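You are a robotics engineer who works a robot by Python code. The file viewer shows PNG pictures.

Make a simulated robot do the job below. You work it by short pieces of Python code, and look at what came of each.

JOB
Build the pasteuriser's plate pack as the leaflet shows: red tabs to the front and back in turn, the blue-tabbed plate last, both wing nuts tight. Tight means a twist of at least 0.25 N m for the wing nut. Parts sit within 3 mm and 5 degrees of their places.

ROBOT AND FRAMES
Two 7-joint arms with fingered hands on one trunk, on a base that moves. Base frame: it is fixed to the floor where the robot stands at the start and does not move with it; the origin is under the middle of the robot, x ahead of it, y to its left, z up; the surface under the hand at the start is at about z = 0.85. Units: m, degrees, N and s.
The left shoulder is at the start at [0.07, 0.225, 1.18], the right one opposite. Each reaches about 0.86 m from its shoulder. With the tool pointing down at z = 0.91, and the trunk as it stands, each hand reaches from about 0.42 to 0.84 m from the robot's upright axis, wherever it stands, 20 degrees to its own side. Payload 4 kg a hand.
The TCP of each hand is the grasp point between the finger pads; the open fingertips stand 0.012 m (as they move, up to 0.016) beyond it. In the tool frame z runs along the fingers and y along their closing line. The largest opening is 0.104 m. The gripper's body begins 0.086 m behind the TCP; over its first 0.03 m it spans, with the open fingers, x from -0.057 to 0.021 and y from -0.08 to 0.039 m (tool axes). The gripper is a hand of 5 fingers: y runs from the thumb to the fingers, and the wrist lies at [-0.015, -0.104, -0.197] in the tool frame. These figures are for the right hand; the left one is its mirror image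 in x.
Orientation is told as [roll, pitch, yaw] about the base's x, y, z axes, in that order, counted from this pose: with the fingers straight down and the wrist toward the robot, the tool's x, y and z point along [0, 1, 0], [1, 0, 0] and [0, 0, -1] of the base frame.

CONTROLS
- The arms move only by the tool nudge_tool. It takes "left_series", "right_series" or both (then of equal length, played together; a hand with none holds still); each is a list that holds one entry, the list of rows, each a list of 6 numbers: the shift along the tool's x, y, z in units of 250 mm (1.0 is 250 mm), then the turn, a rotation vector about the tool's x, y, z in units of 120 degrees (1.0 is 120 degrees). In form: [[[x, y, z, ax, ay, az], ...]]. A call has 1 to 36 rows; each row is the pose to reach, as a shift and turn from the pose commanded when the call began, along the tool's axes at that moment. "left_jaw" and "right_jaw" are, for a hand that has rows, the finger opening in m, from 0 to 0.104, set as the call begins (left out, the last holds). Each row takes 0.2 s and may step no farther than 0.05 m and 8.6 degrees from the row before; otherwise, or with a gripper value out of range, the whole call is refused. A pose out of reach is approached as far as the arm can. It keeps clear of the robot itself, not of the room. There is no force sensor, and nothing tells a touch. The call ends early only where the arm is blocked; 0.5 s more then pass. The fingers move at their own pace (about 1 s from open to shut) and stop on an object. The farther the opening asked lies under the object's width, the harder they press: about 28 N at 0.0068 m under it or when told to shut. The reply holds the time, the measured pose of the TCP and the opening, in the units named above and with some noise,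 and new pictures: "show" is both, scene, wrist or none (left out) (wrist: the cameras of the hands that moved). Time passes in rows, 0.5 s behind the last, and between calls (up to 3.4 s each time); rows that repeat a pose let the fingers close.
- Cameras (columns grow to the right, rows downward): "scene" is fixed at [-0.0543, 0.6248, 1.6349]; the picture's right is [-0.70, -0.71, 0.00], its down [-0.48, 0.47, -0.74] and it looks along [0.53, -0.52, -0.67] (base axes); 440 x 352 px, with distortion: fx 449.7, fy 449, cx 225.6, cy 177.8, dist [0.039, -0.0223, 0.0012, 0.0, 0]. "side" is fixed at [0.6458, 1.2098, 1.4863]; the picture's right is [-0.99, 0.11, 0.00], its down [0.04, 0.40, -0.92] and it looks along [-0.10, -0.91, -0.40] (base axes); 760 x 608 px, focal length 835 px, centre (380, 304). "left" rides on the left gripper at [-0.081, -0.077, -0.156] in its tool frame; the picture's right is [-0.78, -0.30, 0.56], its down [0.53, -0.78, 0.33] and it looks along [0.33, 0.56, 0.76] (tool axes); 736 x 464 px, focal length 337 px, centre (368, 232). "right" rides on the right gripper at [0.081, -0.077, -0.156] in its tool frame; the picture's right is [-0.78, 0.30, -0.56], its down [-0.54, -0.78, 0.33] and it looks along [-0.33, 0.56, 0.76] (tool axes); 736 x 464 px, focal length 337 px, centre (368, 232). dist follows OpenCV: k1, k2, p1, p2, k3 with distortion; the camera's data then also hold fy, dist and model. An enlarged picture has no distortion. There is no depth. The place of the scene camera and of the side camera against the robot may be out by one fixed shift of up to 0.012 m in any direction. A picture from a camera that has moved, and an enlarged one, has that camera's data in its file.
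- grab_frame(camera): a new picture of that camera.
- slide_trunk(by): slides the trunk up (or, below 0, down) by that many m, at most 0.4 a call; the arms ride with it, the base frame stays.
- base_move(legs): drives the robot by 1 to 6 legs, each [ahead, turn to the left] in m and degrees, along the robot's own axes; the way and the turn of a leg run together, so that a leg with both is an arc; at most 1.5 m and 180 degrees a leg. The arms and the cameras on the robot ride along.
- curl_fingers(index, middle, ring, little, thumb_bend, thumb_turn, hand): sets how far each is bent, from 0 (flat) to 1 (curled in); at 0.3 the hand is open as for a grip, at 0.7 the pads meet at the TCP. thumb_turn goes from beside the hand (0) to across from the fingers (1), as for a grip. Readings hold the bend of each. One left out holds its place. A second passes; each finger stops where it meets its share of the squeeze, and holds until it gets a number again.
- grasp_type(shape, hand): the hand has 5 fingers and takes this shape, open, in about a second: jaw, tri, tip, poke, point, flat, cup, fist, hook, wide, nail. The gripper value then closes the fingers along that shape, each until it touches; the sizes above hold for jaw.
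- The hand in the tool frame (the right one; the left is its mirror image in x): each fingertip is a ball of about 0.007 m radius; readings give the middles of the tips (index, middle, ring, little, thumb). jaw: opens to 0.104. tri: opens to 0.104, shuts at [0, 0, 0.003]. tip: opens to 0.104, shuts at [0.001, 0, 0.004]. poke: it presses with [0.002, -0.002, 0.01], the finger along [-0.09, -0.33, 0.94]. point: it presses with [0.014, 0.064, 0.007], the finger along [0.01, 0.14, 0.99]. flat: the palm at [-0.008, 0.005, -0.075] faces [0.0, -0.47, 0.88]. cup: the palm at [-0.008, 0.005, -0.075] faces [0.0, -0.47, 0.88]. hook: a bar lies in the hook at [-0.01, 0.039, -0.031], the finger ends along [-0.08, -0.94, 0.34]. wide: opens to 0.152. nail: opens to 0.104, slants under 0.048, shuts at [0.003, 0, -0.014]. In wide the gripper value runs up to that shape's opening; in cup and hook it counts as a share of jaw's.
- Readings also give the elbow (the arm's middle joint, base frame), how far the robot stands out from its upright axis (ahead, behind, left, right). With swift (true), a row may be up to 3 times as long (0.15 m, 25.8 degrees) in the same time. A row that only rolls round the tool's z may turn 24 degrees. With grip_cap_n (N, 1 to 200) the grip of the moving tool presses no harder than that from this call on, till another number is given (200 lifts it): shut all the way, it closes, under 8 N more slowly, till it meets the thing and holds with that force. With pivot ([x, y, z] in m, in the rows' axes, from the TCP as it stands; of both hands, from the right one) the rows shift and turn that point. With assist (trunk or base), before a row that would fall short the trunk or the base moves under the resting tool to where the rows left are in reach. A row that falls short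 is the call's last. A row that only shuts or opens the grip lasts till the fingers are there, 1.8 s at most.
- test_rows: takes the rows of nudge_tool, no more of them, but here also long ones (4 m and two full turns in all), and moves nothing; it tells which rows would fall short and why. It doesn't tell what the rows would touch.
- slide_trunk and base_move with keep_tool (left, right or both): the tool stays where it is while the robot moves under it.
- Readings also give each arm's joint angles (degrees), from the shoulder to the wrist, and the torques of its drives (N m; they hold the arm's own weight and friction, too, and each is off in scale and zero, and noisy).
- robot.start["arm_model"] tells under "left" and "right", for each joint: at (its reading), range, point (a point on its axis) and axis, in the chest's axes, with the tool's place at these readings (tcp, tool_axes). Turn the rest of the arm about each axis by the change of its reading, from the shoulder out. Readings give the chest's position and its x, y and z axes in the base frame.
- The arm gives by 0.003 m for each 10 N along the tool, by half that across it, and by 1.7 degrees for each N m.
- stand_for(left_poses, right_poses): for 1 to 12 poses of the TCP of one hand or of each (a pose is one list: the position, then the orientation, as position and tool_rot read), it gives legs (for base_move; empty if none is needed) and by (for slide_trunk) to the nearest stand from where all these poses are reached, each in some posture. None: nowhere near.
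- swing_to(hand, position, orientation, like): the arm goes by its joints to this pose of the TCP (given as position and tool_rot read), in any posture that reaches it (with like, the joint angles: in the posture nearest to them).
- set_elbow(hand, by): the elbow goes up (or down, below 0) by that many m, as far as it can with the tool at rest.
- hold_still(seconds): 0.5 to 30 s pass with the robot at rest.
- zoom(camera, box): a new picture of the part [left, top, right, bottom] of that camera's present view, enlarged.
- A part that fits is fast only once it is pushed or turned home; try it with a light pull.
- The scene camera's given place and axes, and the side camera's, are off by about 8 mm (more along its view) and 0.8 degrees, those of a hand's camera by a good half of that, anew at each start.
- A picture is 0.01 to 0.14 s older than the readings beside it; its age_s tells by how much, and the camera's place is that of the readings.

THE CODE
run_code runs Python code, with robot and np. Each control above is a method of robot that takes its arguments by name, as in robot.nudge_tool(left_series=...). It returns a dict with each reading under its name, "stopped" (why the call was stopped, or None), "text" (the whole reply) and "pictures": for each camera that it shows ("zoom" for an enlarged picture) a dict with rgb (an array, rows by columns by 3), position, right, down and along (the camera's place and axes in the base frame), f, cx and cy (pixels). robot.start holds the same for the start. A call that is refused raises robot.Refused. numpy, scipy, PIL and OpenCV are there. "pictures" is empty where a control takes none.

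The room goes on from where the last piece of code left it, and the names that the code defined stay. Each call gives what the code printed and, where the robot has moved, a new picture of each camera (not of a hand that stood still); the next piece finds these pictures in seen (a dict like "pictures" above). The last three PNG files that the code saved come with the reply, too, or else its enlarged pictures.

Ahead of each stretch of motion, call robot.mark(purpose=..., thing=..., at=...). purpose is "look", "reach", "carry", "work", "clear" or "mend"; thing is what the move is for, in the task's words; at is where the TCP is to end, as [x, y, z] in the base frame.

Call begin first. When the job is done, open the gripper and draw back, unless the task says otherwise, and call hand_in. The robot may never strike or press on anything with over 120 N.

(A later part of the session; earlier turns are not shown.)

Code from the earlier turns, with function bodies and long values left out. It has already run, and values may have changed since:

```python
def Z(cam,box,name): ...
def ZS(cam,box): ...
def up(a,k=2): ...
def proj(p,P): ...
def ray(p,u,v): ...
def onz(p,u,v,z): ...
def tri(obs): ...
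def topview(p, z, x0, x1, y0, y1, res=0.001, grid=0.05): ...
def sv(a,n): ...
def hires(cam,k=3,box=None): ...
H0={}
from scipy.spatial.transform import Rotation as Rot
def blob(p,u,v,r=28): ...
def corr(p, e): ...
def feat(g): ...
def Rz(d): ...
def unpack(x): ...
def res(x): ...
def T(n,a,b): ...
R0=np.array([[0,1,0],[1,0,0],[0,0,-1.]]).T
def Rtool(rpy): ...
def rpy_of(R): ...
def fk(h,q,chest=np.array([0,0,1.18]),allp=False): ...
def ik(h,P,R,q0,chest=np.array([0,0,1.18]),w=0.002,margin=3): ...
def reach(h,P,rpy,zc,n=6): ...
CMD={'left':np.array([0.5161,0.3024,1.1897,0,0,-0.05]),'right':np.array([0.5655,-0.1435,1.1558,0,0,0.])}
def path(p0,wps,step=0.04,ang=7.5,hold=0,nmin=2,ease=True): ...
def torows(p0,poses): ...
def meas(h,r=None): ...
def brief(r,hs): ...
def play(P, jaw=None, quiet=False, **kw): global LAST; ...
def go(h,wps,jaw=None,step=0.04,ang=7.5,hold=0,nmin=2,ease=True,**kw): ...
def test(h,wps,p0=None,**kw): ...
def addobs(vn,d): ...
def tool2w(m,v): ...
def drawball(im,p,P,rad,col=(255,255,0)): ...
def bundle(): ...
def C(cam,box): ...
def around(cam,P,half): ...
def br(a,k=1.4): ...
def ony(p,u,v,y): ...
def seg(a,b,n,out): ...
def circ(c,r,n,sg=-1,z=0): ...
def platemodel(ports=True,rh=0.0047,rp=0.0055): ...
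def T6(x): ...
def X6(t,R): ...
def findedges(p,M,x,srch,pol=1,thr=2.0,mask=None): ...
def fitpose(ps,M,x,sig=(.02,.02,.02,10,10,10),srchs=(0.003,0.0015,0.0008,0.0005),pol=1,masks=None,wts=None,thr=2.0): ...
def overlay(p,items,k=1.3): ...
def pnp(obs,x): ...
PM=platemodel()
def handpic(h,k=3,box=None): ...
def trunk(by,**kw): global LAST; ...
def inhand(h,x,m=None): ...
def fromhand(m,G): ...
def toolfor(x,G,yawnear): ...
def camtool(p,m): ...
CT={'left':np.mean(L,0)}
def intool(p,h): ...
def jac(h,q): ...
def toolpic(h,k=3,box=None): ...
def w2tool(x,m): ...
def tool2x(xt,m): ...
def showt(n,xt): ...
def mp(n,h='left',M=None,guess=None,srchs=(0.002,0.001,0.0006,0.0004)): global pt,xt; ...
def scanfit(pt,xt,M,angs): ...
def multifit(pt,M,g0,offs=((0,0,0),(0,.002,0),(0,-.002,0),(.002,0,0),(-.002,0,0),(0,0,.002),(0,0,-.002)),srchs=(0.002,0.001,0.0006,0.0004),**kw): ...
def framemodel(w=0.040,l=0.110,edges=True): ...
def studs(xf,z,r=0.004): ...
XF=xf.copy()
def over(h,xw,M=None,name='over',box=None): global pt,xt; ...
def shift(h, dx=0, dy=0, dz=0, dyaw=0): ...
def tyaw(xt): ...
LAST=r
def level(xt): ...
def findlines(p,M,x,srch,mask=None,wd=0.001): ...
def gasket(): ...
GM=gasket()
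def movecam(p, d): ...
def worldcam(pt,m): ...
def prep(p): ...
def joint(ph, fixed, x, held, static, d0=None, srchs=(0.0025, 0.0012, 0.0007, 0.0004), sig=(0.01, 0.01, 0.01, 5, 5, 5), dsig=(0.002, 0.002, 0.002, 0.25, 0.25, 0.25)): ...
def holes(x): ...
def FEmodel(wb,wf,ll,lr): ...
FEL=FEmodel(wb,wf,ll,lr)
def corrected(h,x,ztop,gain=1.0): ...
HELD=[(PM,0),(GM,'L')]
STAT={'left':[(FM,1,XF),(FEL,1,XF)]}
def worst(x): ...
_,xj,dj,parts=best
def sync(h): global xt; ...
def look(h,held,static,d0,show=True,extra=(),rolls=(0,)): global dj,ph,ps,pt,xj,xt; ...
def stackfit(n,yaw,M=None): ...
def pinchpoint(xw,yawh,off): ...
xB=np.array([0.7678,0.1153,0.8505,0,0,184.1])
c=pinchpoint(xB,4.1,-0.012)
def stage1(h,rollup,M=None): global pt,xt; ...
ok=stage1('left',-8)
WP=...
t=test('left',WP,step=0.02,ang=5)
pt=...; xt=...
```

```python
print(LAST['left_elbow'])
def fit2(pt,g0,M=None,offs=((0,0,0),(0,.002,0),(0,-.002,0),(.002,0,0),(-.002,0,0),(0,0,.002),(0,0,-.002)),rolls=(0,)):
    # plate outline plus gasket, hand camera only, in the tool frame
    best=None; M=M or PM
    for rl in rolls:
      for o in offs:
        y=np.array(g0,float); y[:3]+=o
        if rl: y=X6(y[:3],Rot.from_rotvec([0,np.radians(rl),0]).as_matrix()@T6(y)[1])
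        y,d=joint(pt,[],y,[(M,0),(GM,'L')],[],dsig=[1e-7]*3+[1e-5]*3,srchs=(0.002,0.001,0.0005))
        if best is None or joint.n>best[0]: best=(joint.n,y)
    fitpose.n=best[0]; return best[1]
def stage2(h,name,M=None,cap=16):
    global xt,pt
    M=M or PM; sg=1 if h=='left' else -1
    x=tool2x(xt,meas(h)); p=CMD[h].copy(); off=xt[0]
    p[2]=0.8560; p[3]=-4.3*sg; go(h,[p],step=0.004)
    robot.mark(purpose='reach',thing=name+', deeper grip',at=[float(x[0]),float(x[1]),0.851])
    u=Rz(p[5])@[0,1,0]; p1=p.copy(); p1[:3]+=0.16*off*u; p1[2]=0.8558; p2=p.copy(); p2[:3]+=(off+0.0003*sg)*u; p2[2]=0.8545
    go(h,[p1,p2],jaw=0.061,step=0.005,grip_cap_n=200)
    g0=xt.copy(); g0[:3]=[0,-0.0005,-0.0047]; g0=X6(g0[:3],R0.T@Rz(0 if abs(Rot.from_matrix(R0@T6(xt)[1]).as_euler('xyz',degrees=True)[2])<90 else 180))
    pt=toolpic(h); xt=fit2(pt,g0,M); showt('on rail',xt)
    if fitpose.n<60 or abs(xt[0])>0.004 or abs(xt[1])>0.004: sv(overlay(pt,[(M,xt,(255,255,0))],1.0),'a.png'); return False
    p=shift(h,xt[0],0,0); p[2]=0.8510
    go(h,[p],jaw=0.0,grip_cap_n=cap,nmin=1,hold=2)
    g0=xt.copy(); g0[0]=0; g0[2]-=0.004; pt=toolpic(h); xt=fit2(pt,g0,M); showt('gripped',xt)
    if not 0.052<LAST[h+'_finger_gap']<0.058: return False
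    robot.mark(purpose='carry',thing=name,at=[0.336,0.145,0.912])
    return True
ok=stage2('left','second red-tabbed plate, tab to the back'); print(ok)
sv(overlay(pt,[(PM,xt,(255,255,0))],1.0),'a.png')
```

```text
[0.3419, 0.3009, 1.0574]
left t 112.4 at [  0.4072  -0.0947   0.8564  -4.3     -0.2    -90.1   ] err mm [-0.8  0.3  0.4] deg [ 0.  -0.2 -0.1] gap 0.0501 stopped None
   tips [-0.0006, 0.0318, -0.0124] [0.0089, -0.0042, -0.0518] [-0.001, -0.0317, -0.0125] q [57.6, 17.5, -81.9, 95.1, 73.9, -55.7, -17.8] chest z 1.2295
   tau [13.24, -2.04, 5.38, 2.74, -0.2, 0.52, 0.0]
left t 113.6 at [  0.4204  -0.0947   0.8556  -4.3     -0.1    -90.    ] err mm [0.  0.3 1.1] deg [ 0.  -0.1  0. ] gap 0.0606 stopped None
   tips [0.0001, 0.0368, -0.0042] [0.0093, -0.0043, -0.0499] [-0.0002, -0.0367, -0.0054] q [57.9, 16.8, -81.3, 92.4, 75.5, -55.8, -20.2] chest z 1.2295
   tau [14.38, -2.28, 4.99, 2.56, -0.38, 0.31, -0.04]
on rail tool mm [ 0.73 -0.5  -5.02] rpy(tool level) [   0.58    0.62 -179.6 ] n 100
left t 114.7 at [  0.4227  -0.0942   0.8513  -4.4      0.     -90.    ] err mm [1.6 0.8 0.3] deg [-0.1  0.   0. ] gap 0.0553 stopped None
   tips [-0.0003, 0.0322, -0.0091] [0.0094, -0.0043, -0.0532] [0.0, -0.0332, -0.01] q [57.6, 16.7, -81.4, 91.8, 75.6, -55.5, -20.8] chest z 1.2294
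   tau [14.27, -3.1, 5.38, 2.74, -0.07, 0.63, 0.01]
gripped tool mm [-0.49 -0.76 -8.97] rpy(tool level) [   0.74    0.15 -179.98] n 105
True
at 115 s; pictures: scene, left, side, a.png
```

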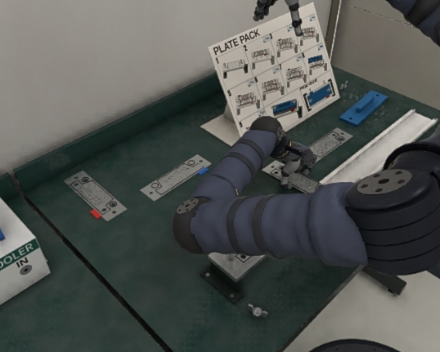

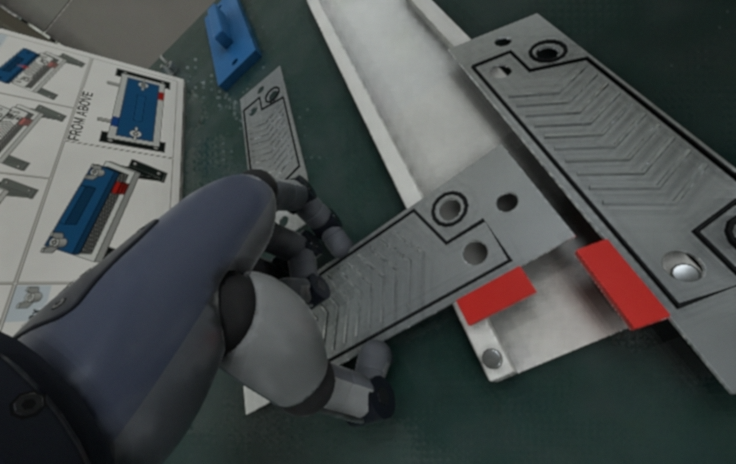

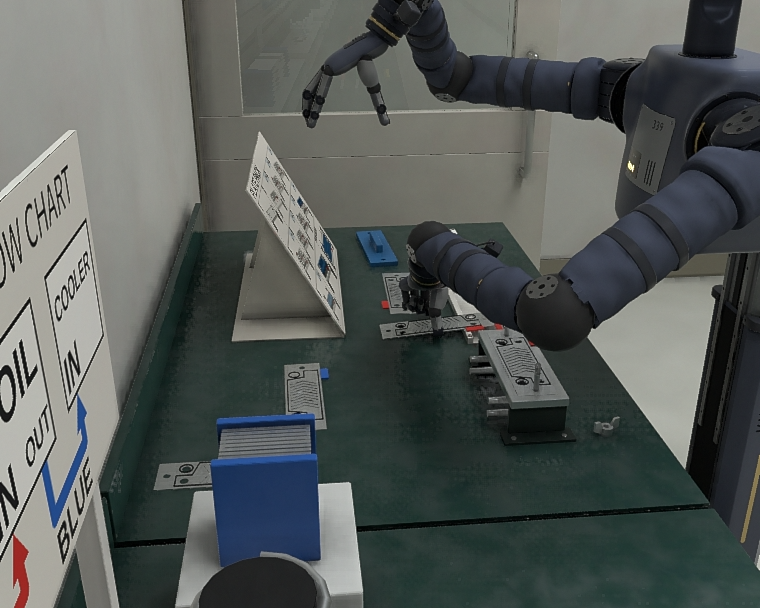

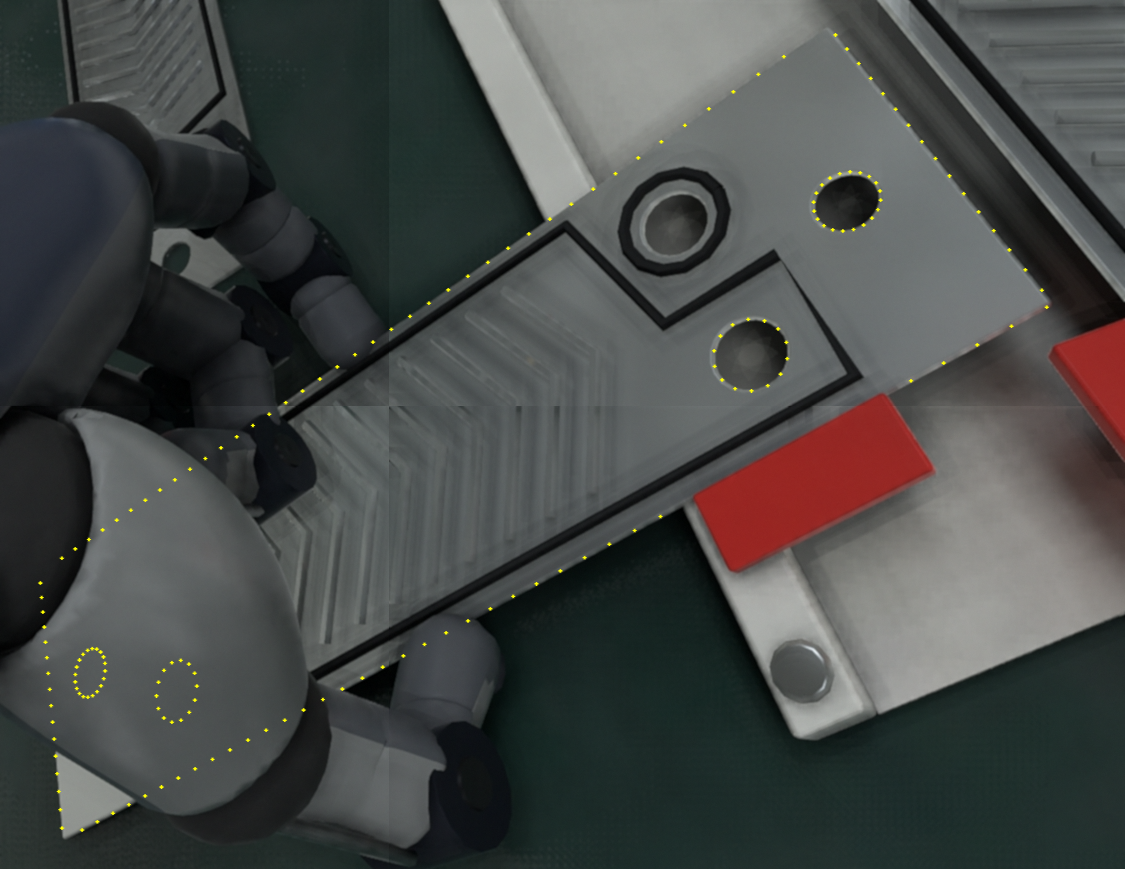

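```python
STAT['left']=[(FEL,1,XF)]; DJ={'left':np.array([-0.0008,0.0034,0,0,0,0])}
def target(h,yawplate,yawnear,z=0.9605):
    d=DJ[h]; tg=toolfor([XF[0]-d[0]+0.0006,XF[1]-d[1]-0.0003,z-d[2],0,0,yawplate+XF[5]],T6(xt),yawnear); print('target',tg); return tg
tg=target('left',0,-180); c=CMD['left']
WP=[[c[0]+0.001,c[1]+0.001,0.875,-2.5,0,-90],[0.425,-0.085,0.92,-1,0,-97],[0.41,-0.03,0.965,0,0,-125],[0.36,0.09,0.968,tg[3],tg[4],-165],tg]
t=test('left',WP,step=0.028,ang=6.5)
if 'every row is in reach' in t['text']:
    r=go('left',WP,step=0.028,ang=6.5)
    look('left',HELD,STAT['left'],DJ['left'],rolls=(0,-2,2))
```

```text
target [   0.3368    0.1433    0.9515    0.7373    0.1552 -180.1128]
18 every row is in reach
left fingertips at the last pose, as now bent (base frame): [[0.305, 0.144, 0.959], [0.341, 0.135, 1.003], [0.344, 0.119, 1.01], [0.344, 0.108, 1.017], [0.37, 0.144, 0.96]]
left t 118.7 at [   0.3373    0.1431    0.9501    0.8       0.1    -180.    ] err mm [ 0.5 -0.2 -1.4] deg [ 0.1 -0.1  0.1] gap 0.0547 stopped None
   tips [-0.0003, 0.0322, -0.0091] [0.0085, -0.0032, -0.058] [0.0, -0.0332, -0.01] q [69.1, 39.0, -79.6, 112.1, 109.7, -103.1, -103.9] chest z 1.2299
   tau [12.93, -0.51, 5.95, 0.94, 0.45, -0.19, 0.05]
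pose [ 0.3365  0.1467  0.959  -2.5336  0.3596  0.109 ] cam [-0.0012  0.0031  0.0005  0.0641 -0.4196 -0.1276] [53, 35, 57, 59, 39] 
 holes [array([ 0.01, -0.93,  4.27]), array([ 0.67, -0.77, 11.83])]
 in hand tool mm [-0.46 -0.43 -8.22] rpy(tool level) [  -1.8     0.88 -179.75] n 243
at 119 s; pictures: scene, left, side, a.png, b.png
```

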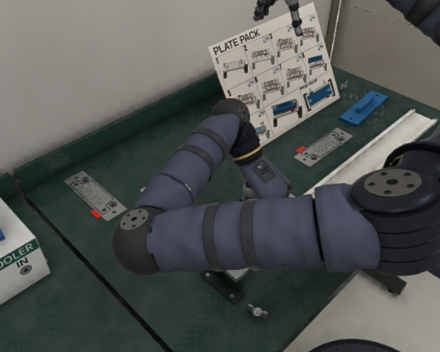

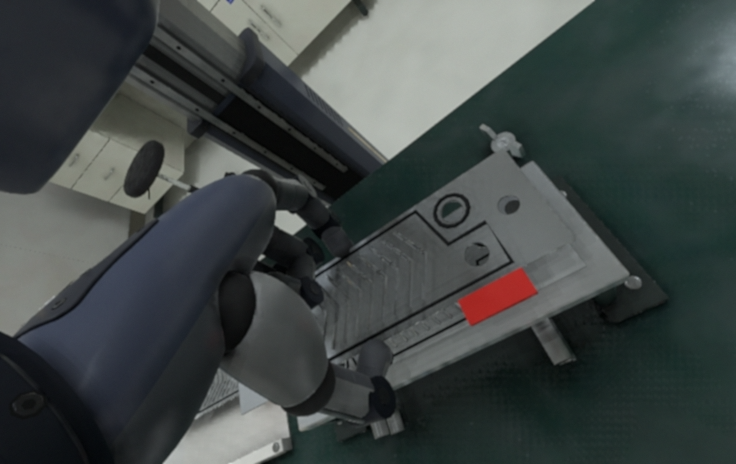

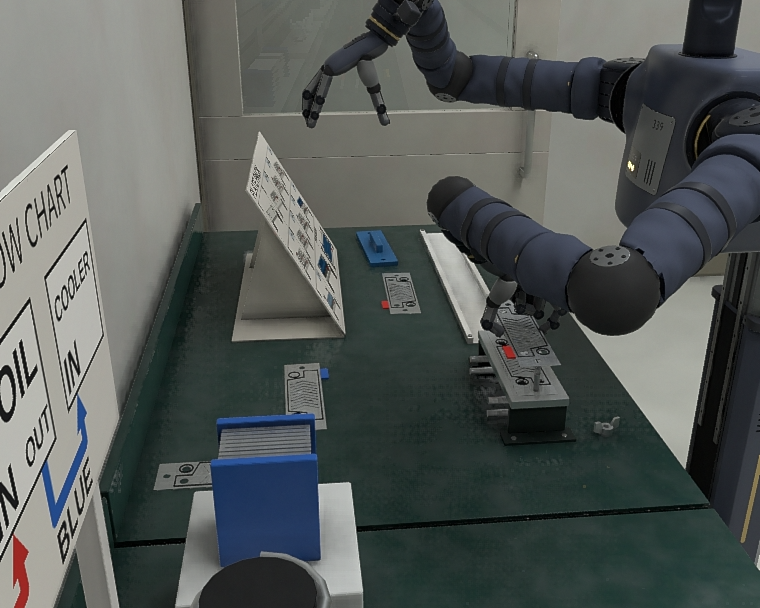

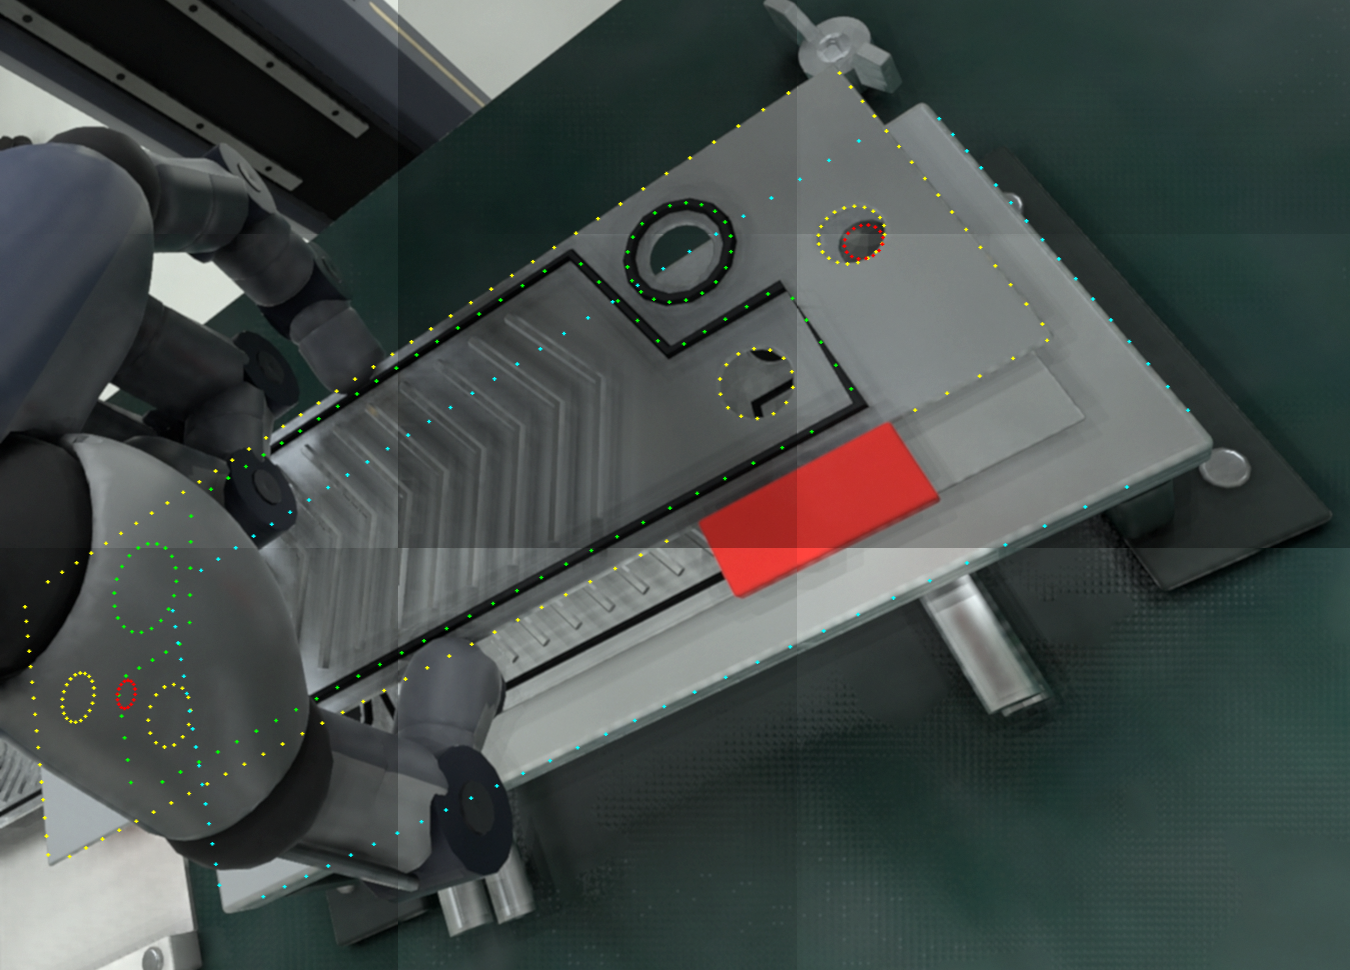

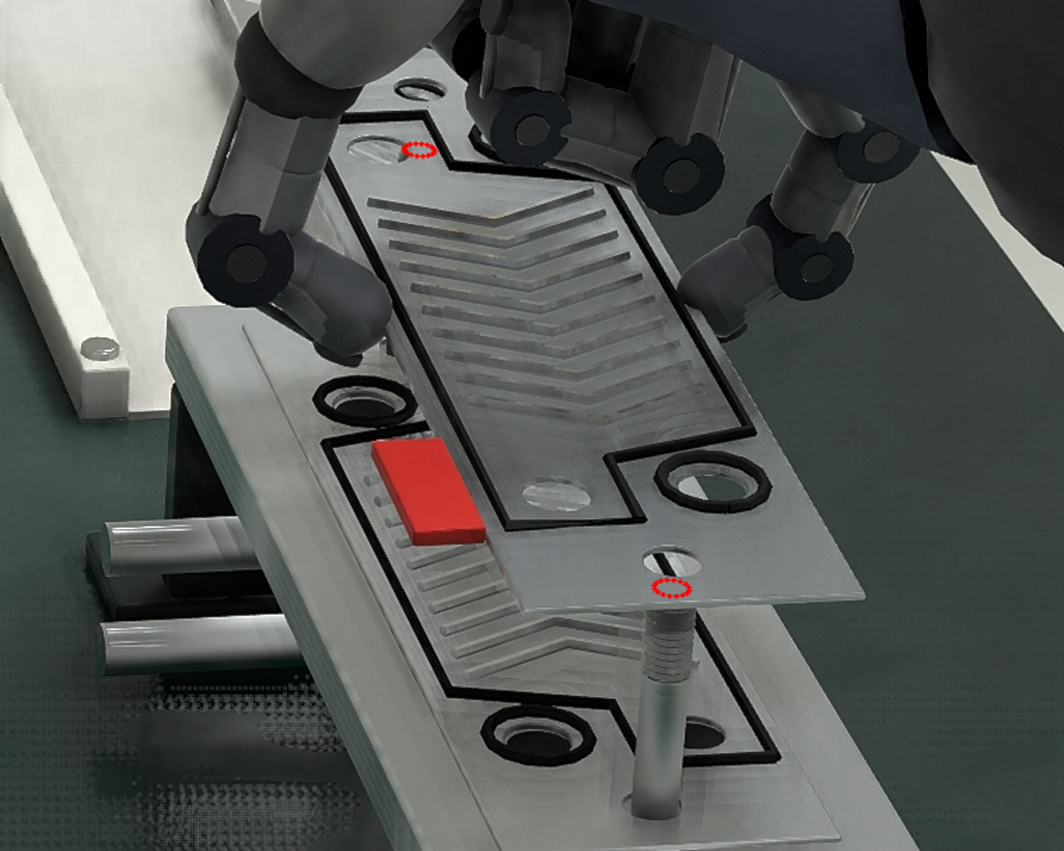

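```python
def insert(h,held=None,tol=0.9,ztip=0.9535,zin=0.9455,tries=3):
    held=held or HELD
    for k in range(tries):
        p=corrected(h,xj,ztip); go(h,[p],step=0.003,ang=2)
        look(h,held,STAT[h],dj,rolls=(0,-1.5,1.5))
        if worst(xj)<tol and abs(xj[3])<1.5: break
    else: return False
    p=corrected(h,xj,zin); go(h,[p],step=0.003)
    look(h,held,STAT[h],dj,rolls=(0,-2,2,-4,4)); return True
print(insert('left'))
```

```text
left t 119.6 at [  0.3367   0.145    0.9453  -1.8      0.5    179.6   ] err mm [ 0.1  0.5 -0.6] deg [-0.  -0.  -0.1] gap 0.0547 stopped None
   tips [-0.0003, 0.0322, -0.0091] [0.0085, -0.0032, -0.058] [0.0, -0.0332, -0.01] q [70.7, 37.8, -82.7, 111.4, 109.1, -103.1, -102.9] chest z 1.2294
   tau [13.55, 0.06, 5.55, 1.03, 0.39, -0.35, -0.03]
pose [ 0.3367  0.1481  0.9531  0.3278  0.0631 -0.5052] cam [-0.0003  0.0029 -0.0006  0.2047 -0.2655 -0.2764] [57, 23, 48, 60, 40] 
 holes [array([1.15, 0.52, 2.65]), array([-0.07,  0.53,  1.68])]
 in hand tool mm [-0.59 -0.47 -8.37] rpy(tool level) [  -1.68    0.83 -179.86] n 228
left t 120.1 at [   0.3371    0.1449    0.9444   -1.5       0.8    -180.    ] err mm [ 1.1  0.9 -1.9] deg [-0.   0.2 -0.1] gap 0.0547 stopped None
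   tips [-0.0003, 0.0322, -0.0091] [0.0085, -0.0032, -0.058] [0.0, -0.0332, -0.01] q [70.6, 38.3, -82.4, 112.1, 109.0, -102.6, -102.5] chest z 1.2294
   tau [12.88, -0.01, 5.79, 1.55, 0.38, -0.17, 0.05]
pose [ 0.3359  0.1484  0.9536 -0.2908 -0.2127  0.0802] cam [-0.0015  0.0033  0.001   0.2591 -0.3517 -0.1625] [59, 34, 62, 57, 39] 
 holes [array([-0.52,  0.82,  2.24]), array([0.  , 0.83, 3.11])]
 in hand tool mm [-0.47 -0.41 -8.15] rpy(tool level) [  -2.05    0.95 -179.78] n 251
left t 120.9 at [  0.337    0.1425   0.9443  -2.1      0.4    180.    ] err mm [ 0.7 -0.7 -1.9] deg [-0.3  0.   0.1] gap 0.0547 stopped None
   tips [-0.0003, 0.0322, -0.0091] [0.0085, -0.0032, -0.058] [0.0, -0.0332, -0.01] q [70.5, 37.8, -82.5, 111.5, 109.1, -102.8, -102.4] chest z 1.2294
   tau [13.69, -0.69, 5.37, 0.97, 0.46, -0.35, 0.0]
pose [ 0.336   0.147   0.9529 -0.0119  0.2036  0.079 ] cam [-0.0013  0.0045  0.0003 -0.0414 -0.3093 -0.1642] [60, 35, 59, 58, 41] 
 holes [array([-0.46, -0.55,  1.99]), array([ 0.06, -0.55,  2.04])]
 in hand tool mm [-0.43 -0.4  -8.14] rpy(tool level) [  -2.07    0.92 -179.79] n 253
left t 122.1 at [   0.3367    0.1438    0.9373   -1.9       0.5    -180.    ] err mm [ 0.2  0.1 -1.5] deg [-0.1 -0.1  0.3] gap 0.0546 stopped None
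   tips [-0.0003, 0.0322, -0.0091] [0.0085, -0.0032, -0.058] [0.0, -0.0332, -0.01] q [69.8, 37.9, -82.9, 111.4, 108.1, -102.4, -102.8] chest z 1.2294
   tau [12.88, -0.16, 5.02, 1.54, 0.67, -0.31, 0.06]
pose [ 0.3353  0.1475  0.9459  0.3129  0.2156 -0.0431] cam [-0.0019  0.0036  0.0002  0.1805 -0.3772 -0.1596] [58, 42, 39, 63, 44] 
 holes [array([-0.95, -0.04, -4.53]), array([-0.8 , -0.04, -5.46])]
 in hand tool mm [-0.44 -0.58 -8.3 ] rpy(tool level) [  -1.77    1.1  -179.92] n 246
True
at 122 s; pictures: scene, left, side, a.png, b.png
```

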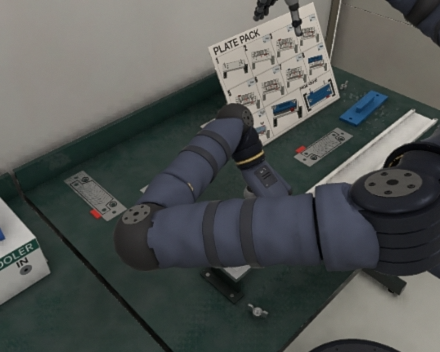

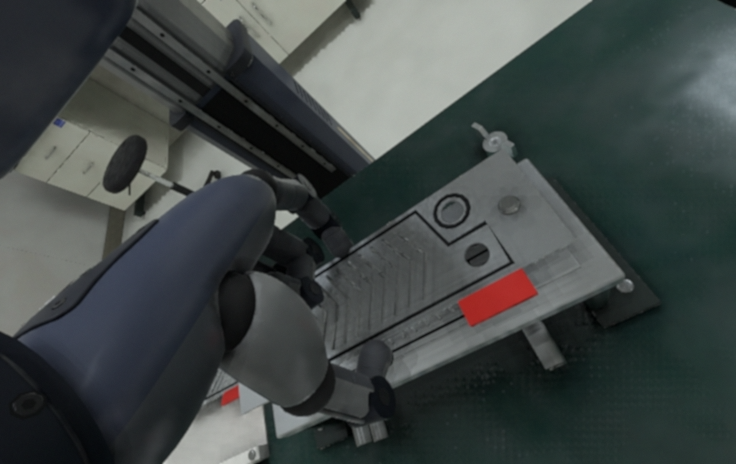

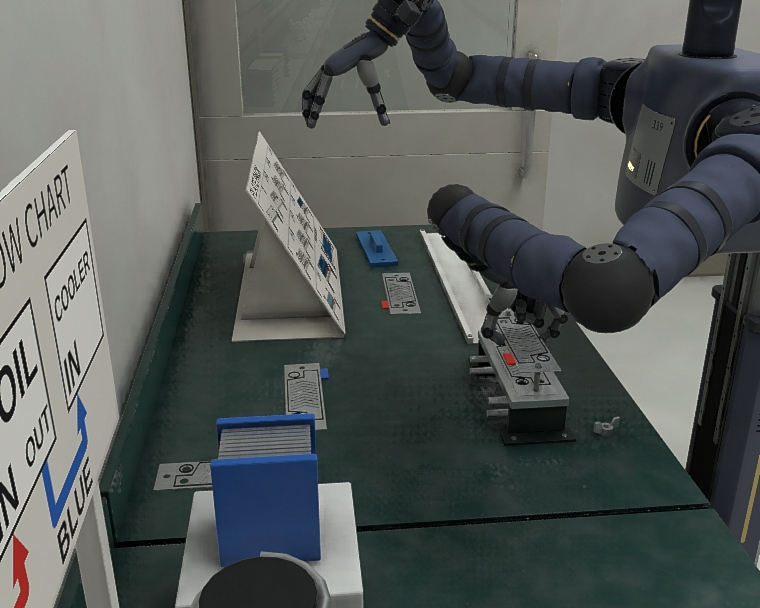

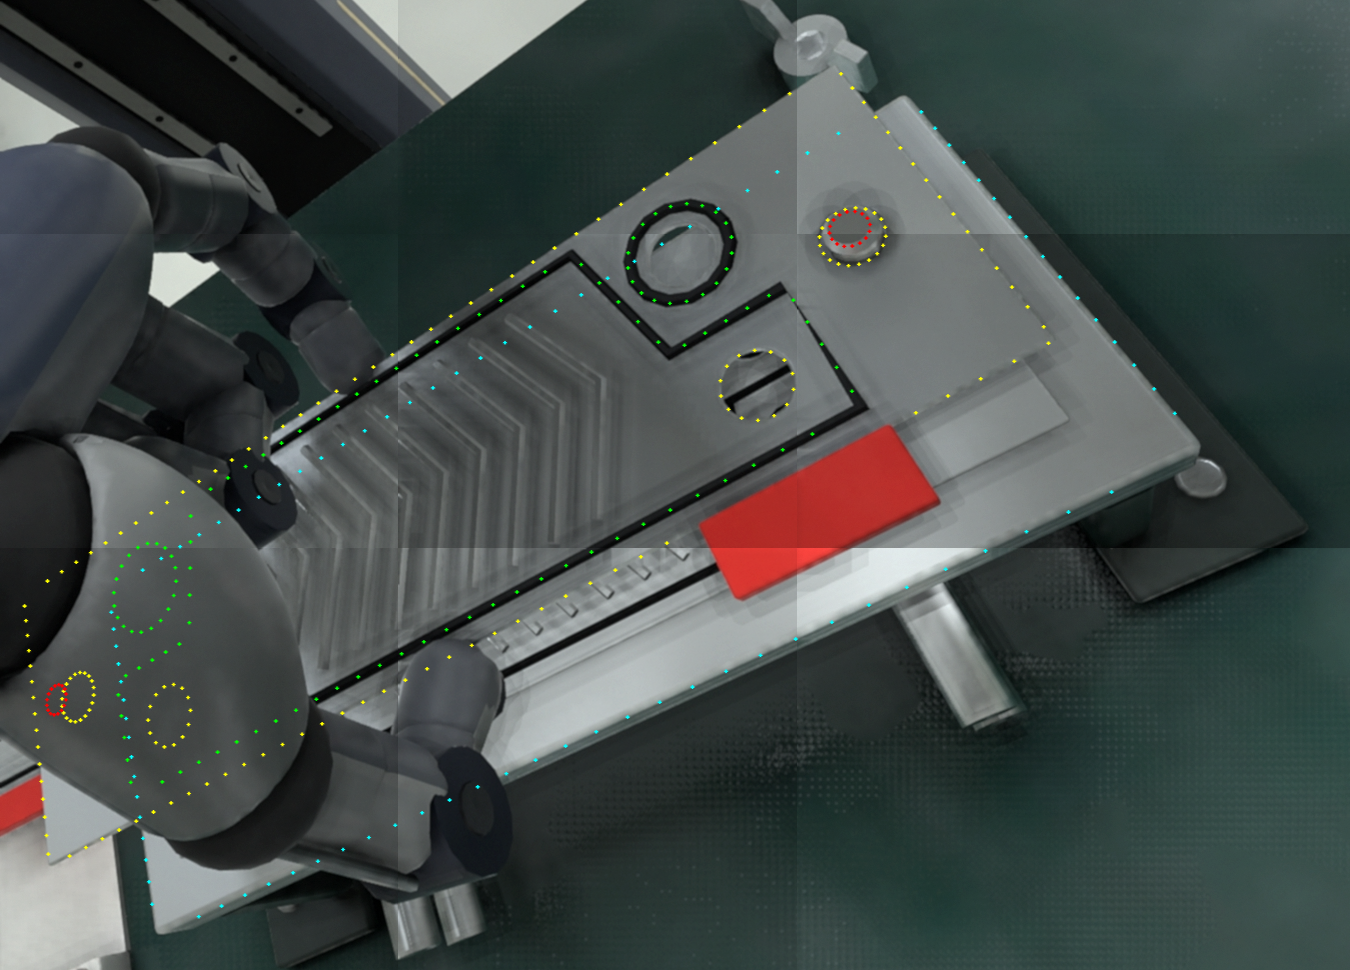

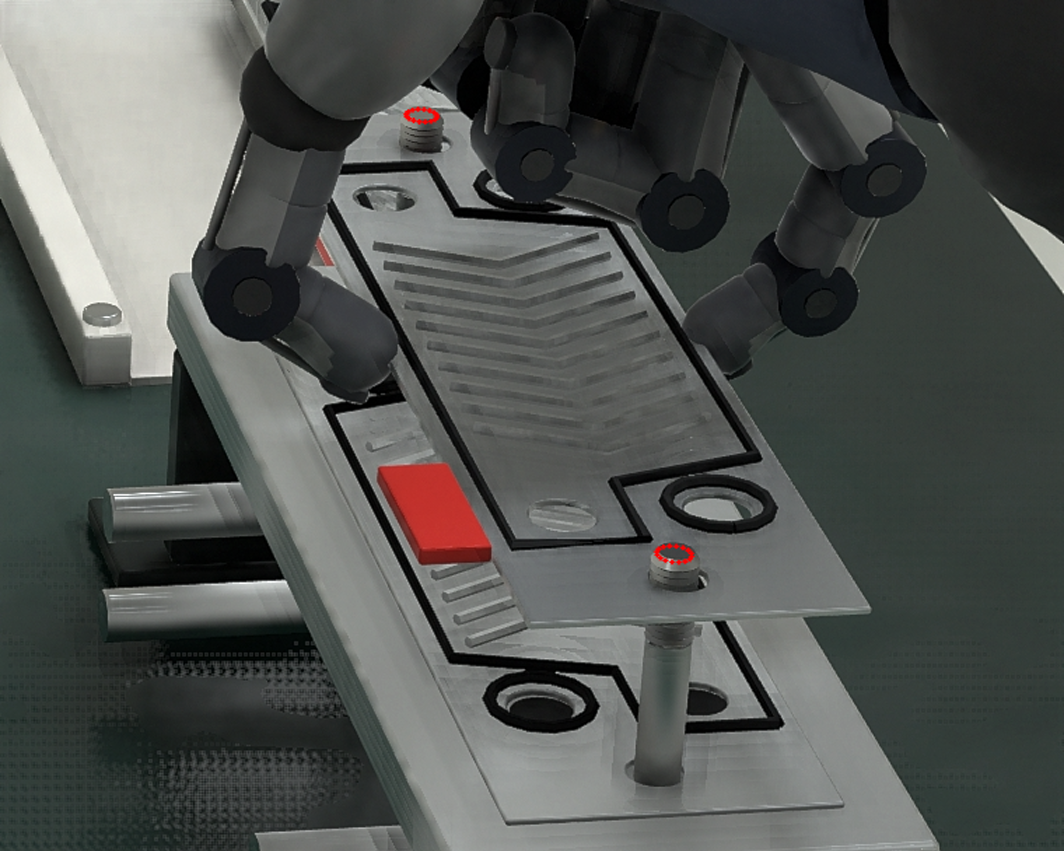

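```python
def lower_release(h,name,zend=0.9120,zup=0.95):
    p=corrected(h,xj,xj[2]); p[2]=zend; go(h,[p],step=0.006)
    robot.mark(purpose='clear',thing=name,at=[float(p[0]),float(p[1]),zup])
    p1=p.copy(); p1[2]+=0.004; p2=p.copy(); p2[2]=zup
    go(h,[p1,p2],jaw=0.064,step=0.008,grip_cap_n=200)
lower_release('left','second red-tabbed plate')
ps=stackfit(1,-0.1)
xD=np.array([0.4611,-0.2644,0.8505,0,0,-1.42])
for roll in(-4,-8,-12):
    c=pinchpoint(xD,-1.4,-0.011)
    t=test('left',[[0.365,0.13,0.985,0,0,-165],[0.44,-0.08,0.97,-3,0,-85],[c[0],c[1],0.90,roll,0,-1.4],[c[0],c[1],0.843,roll,0,-1.4]],ang=8.3)
```

```text
left t 124.1 at [  0.3374   0.1448   0.9107  -1.6      0.7    179.5   ] err mm [ 0.   1.1 -1.3] deg [-0.1 -0.1 -0.2] gap 0.0546 stopped None
   tips [-0.0003, 0.0322, -0.0091] [0.0085, -0.0032, -0.058] [-0.0007, -0.0332, -0.0087] q [67.8, 37.7, -85.4, 109.8, 104.6, -100.0, -105.9] chest z 1.2307
   tau [13.71, 0.12, 5.67, 1.59, 0.54, -0.39, 0.06]
left t 125.9 at [  0.3378   0.1445   0.9489  -1.6      0.7    179.5   ] err mm [ 0.4  0.8 -1.1] deg [-0.1 -0.1 -0.2] gap 0.0644 stopped None
   tips [-0.0005, 0.0388, -0.0026] [0.0088, -0.0034, -0.0471] [0.0002, -0.0403, -0.0032] q [71.0, 38.2, -82.5, 111.9, 109.3, -102.9, -103.0] chest z 1.2307
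   tau [13.39, -0.31, 5.36, 1.28, 0.42, -0.28, 0.06]
26 left hand would fall short: row 23, 24, 25, 26 (row 23: the arm would meet the robot's body; short by 0.011 m and 4.0 degrees; no clear posture reaches the last pose from here; it does with the tool turned by [-15.0, 0.0, 0.0] degrees about the base axes; with assist the robot looks for a place from which the rows are in reach)
left fingertips at the last pose, as now bent (base frame): [[0.5, -0.276, 0.844], [0.457, -0.263, 0.888], [0.455, -0.246, 0.896], [0.454, -0.235, 0.901], [0.421, -0.274, 0.845]]
26 left hand would fall short: row 23, 24, 25, 26 (row 23: the arm would meet the robot's body; short by 0.003 m and 1.0 degrees; no clear posture reaches the last pose from here; it does with the tool turned by [-15.0, 0.0, 0.0] degrees about the base axes; with assist the robot looks for a place from which the rows are in reach)
left fingertips at the last pose, as now bent (base frame): [[0.5, -0.276, 0.844], [0.457, -0.26, 0.887], [0.455, -0.243, 0.894], [0.454, -0.231, 0.898], [0.421, -0.274, 0.845]]
26 left hand would fall short: row 24, 25, 26 (row 24: the arm would meet the robot's body; short by 0.015 m and 1.0 degrees; the last pose is in reach with the trunk moved by -0.1 m; with assist the robot looks for a place from which the rows are in reach)
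left fingertips at the last pose, as now bent (base frame): [[0.5, -0.276, 0.844], [0.457, -0.257, 0.886], [0.455, -0.239, 0.891], [0.454, -0.227, 0.895], [0.421, -0.274, 0.845]]
at 126 s; pictures: scene, left, side, b.png
```

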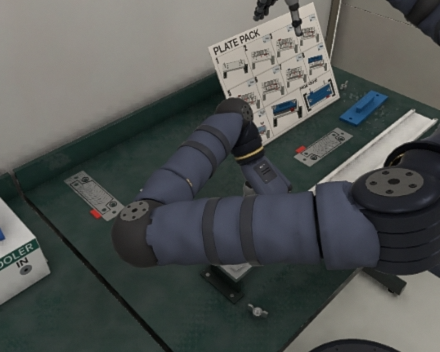

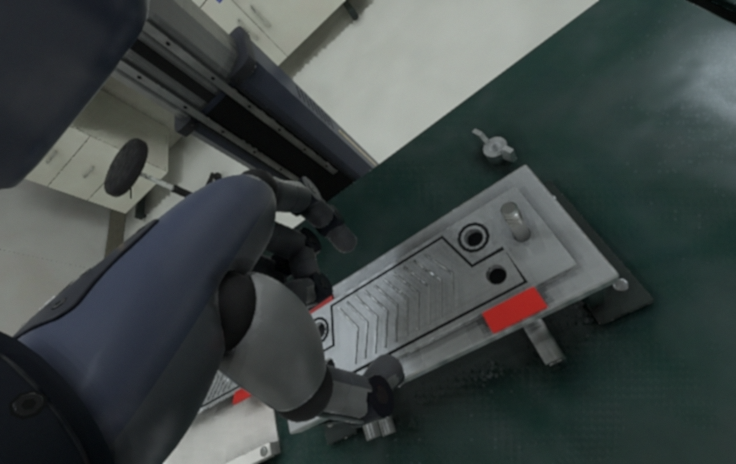

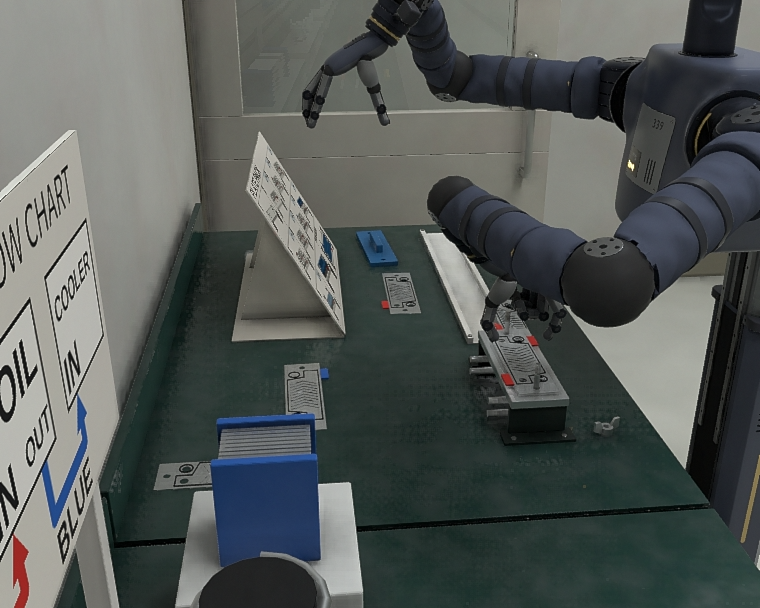

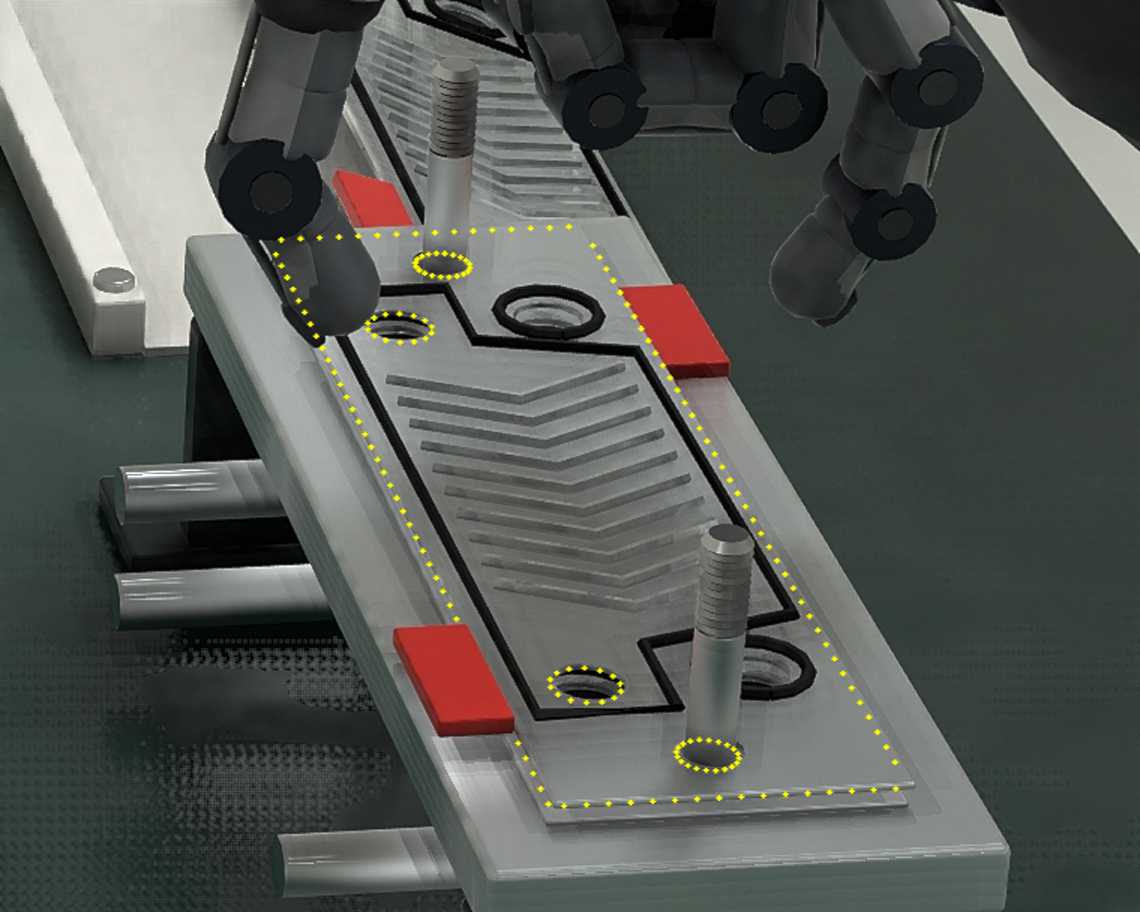

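```python
LR=[camtool(H0['right'],meas('right',robot.start)),camtool(robot.grab_frame(camera='right')['pictures']['right'],meas('right'))]
c=pinchpoint(xD,-1.4,-0.012)
WP=[[0.49,-0.22,1.08,0,0,0],[c[0],c[1],0.95,2,0,-1.4],[c[0],c[1],0.865,3,0,-1.4]]
t=test('right',WP)
t=test('right',WP+[[c[0],c[1],0.845,3,0,-1.4],[0.445,-0.23,0.86,-4,0,-40],[0.408,-0.15,0.86,-4,0,-90]])
t=test('left',[[0.36,0.10,0.985,0,0,-160],[0.41,-0.05,0.96,-2,0,-110],[0.42,-0.15,0.88,-4,0,-90],[0.42,-0.15,0.85,-4,0,-90]])
```

```text
12 every row is in reach
right fingertips at the last pose, as now bent (base frame): [[0.519, -0.272, 0.863], [0.519, -0.289, 0.861], [0.519, -0.306, 0.864], [0.516, -0.322, 0.882], [0.401, -0.275, 0.863]]
25 every row is in reach
right fingertips at the last pose, as now bent (base frame): [[0.413, -0.208, 0.857], [0.396, -0.209, 0.857], [0.38, -0.21, 0.862], [0.366, -0.208, 0.882], [0.407, -0.091, 0.858]]
16 every row is in reach
left fingertips at the last pose, as now bent (base frame): [[0.42, -0.189, 0.851], [0.432, -0.146, 0.895], [0.449, -0.143, 0.903], [0.46, -0.142, 0.908], [0.42, -0.11, 0.852]]
at 126 s; pictures: scene, side
```

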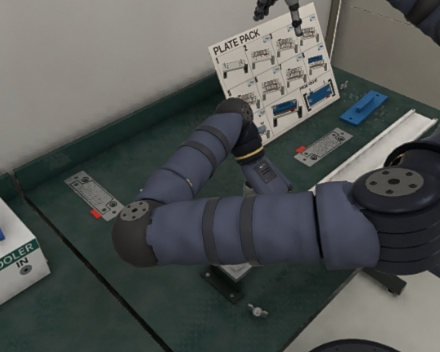

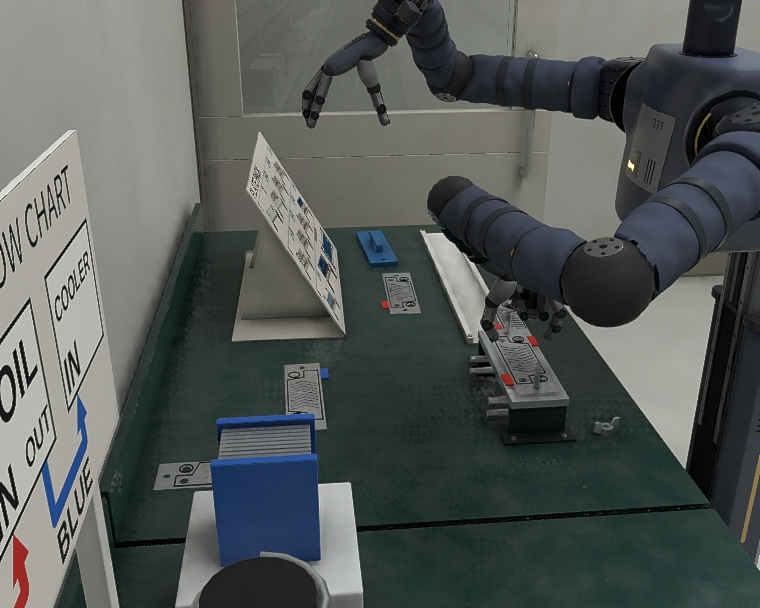

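```python
robot.mark(purpose='reach',thing='third red-tabbed plate',at=[float(c[0]),float(c[1]),0.845])
r=robot.grasp_type(shape='nail',hand='right'); LAST=r
r=go('right',WP,jaw=0.053,grip_cap_n=200)
LR.append(camtool(robot.grab_frame(camera='right')['pictures']['right'],meas('right'))); print(np.array(LR)); CT['right']=np.mean(LR,0)
xw=over('right',xD); print(xw)
im=overlay(pt,[(PM,xt,(255,255,0))])
for i in(0,4): drawball(im,pt,np.array(LAST['right_fingertips'][i]),0.007,(0,255,255))
sv(im,'a.png')
```

```text
right t 129.8 at [ 0.4598 -0.2767  0.866   3.      0.     -1.2   ] err mm [-1.  -0.3  1. ] deg [0.  0.  0.2] gap 0.0532 stopped None
   tips [0.0002, 0.0326, -0.0099] [-0.0095, -0.0039, -0.0477] [0.0014, -0.0337, -0.0105] q [41.4, 70.4, -69.4, 123.5, -151.1, 56.7, -110.8] chest z 1.2297
   tau [10.46, 8.19, 6.08, 3.63, -0.63, -0.29, 0.02]
[[ 0.0822 -0.0777 -0.1544 -0.7758  0.2965 -0.557  -0.535  -0.7772  0.3315 -0.3345  0.5551  0.7616]
 [ 0.0814 -0.0773 -0.1553 -0.7758  0.2956 -0.5574 -0.5347 -0.7771  0.3319 -0.335   0.5555  0.761 ]
 [ 0.0817 -0.0778 -0.154  -0.776   0.2957 -0.5571 -0.5354 -0.7759  0.3337 -0.3335  0.5572  0.7604]]
over tool mm [10.92  1.36 13.33] rpy(tool level) [-3.12 -0.43 -0.33] n 89
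[ 0.4614 -0.2651  0.8533 -0.1207 -0.4113 -1.5564]
at 130 s; pictures: scene, right, side, a.png
```

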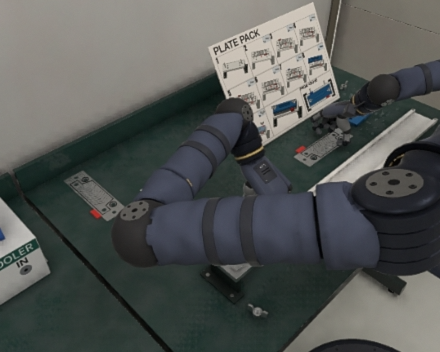

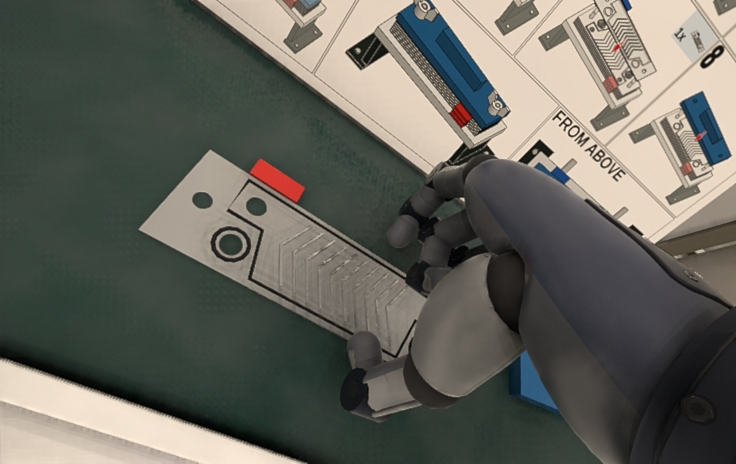

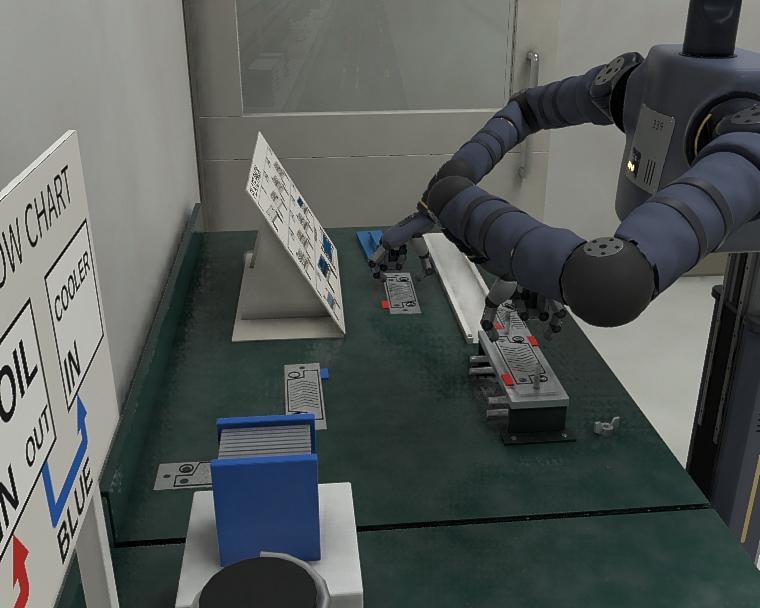

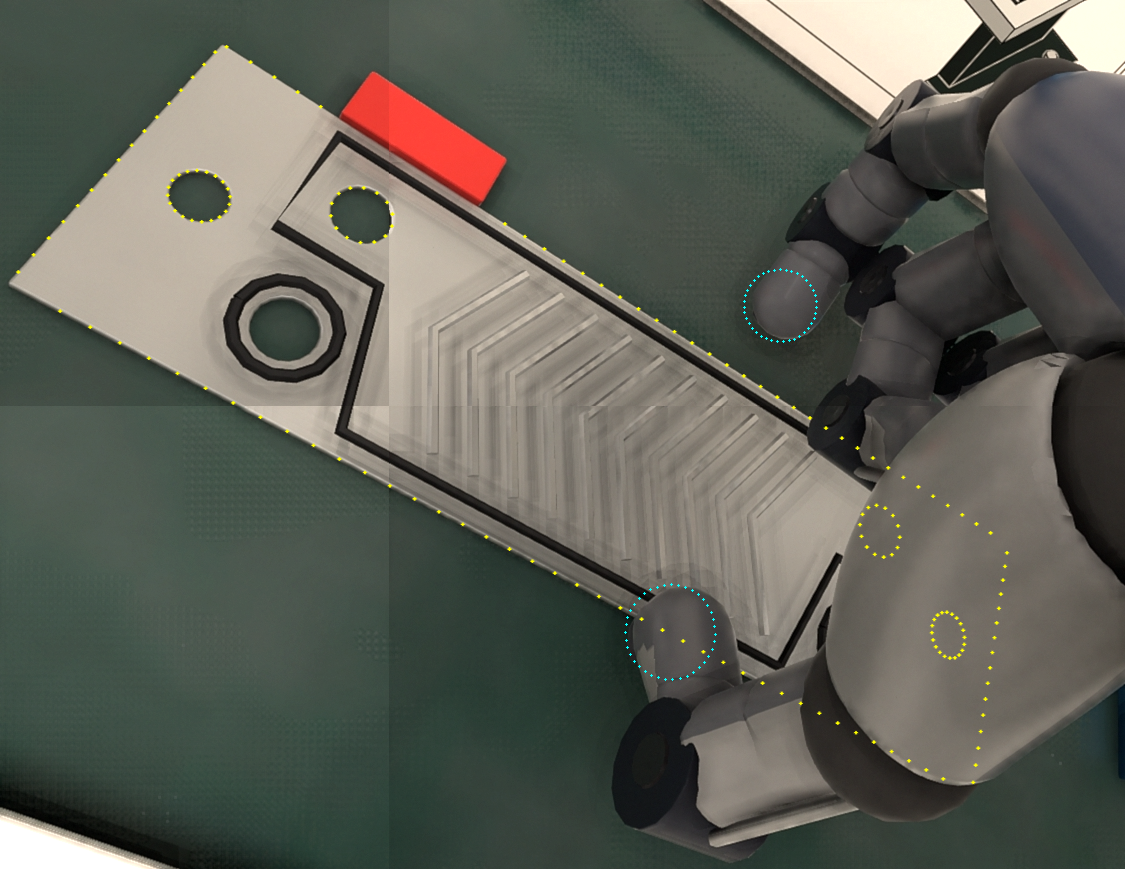

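```python
tips=tool2w(meas('right'),LAST['right_fingertips'])
ps=around('side',[0.461,-0.27,0.87],0.05); pc=around('scene',[0.461,-0.27,0.87],0.05)
xs=multifit([ps,pc],PM,np.r_[xD[:2],0.8503,0,0,-1.42],sig=(.01,.01,.01,.01,.01,3)); print(xs,fitpose.n)
def crop(p,x0,y0,x1,y1,k):
    q={a:b for a,b in p.items() if a!='g'}; q['rgb']=up(p['rgb'][y0:y1,x0:x1],k); q['f']=p['f']*k; q['cx']=(p['cx']-x0)*k; q['cy']=(p['cy']-y0)*k; return q
q1=crop(ps,160,180,600,440,3); im=overlay(q1,[(PM,xs,(255,255,0))],1.7)
for i in(0,4): drawball(im,q1,tips[i],0.007,(0,255,255))
sv(im,'a.png')
q2=crop(pc,70,60,370,290,4); im=overlay(q2,[(PM,xs,(255,255,0))],1.7)
for i in(0,4): drawball(im,q2,tips[i],0.007,(0,255,255))
sv(im,'b.png'); print(proj(q1,tips[[0,4]]),proj(q2,tips[[0,4]]))
```

```text
[ 0.4609 -0.2642  0.8504 -0.0219 -0.003  -1.5037] 150
[[360.9942 305.3556]
 [977.827  284.5799]] [[428.914  276.6031]
 [887.7808 527.5168]]
at 130 s; pictures: a.png, b.png
```

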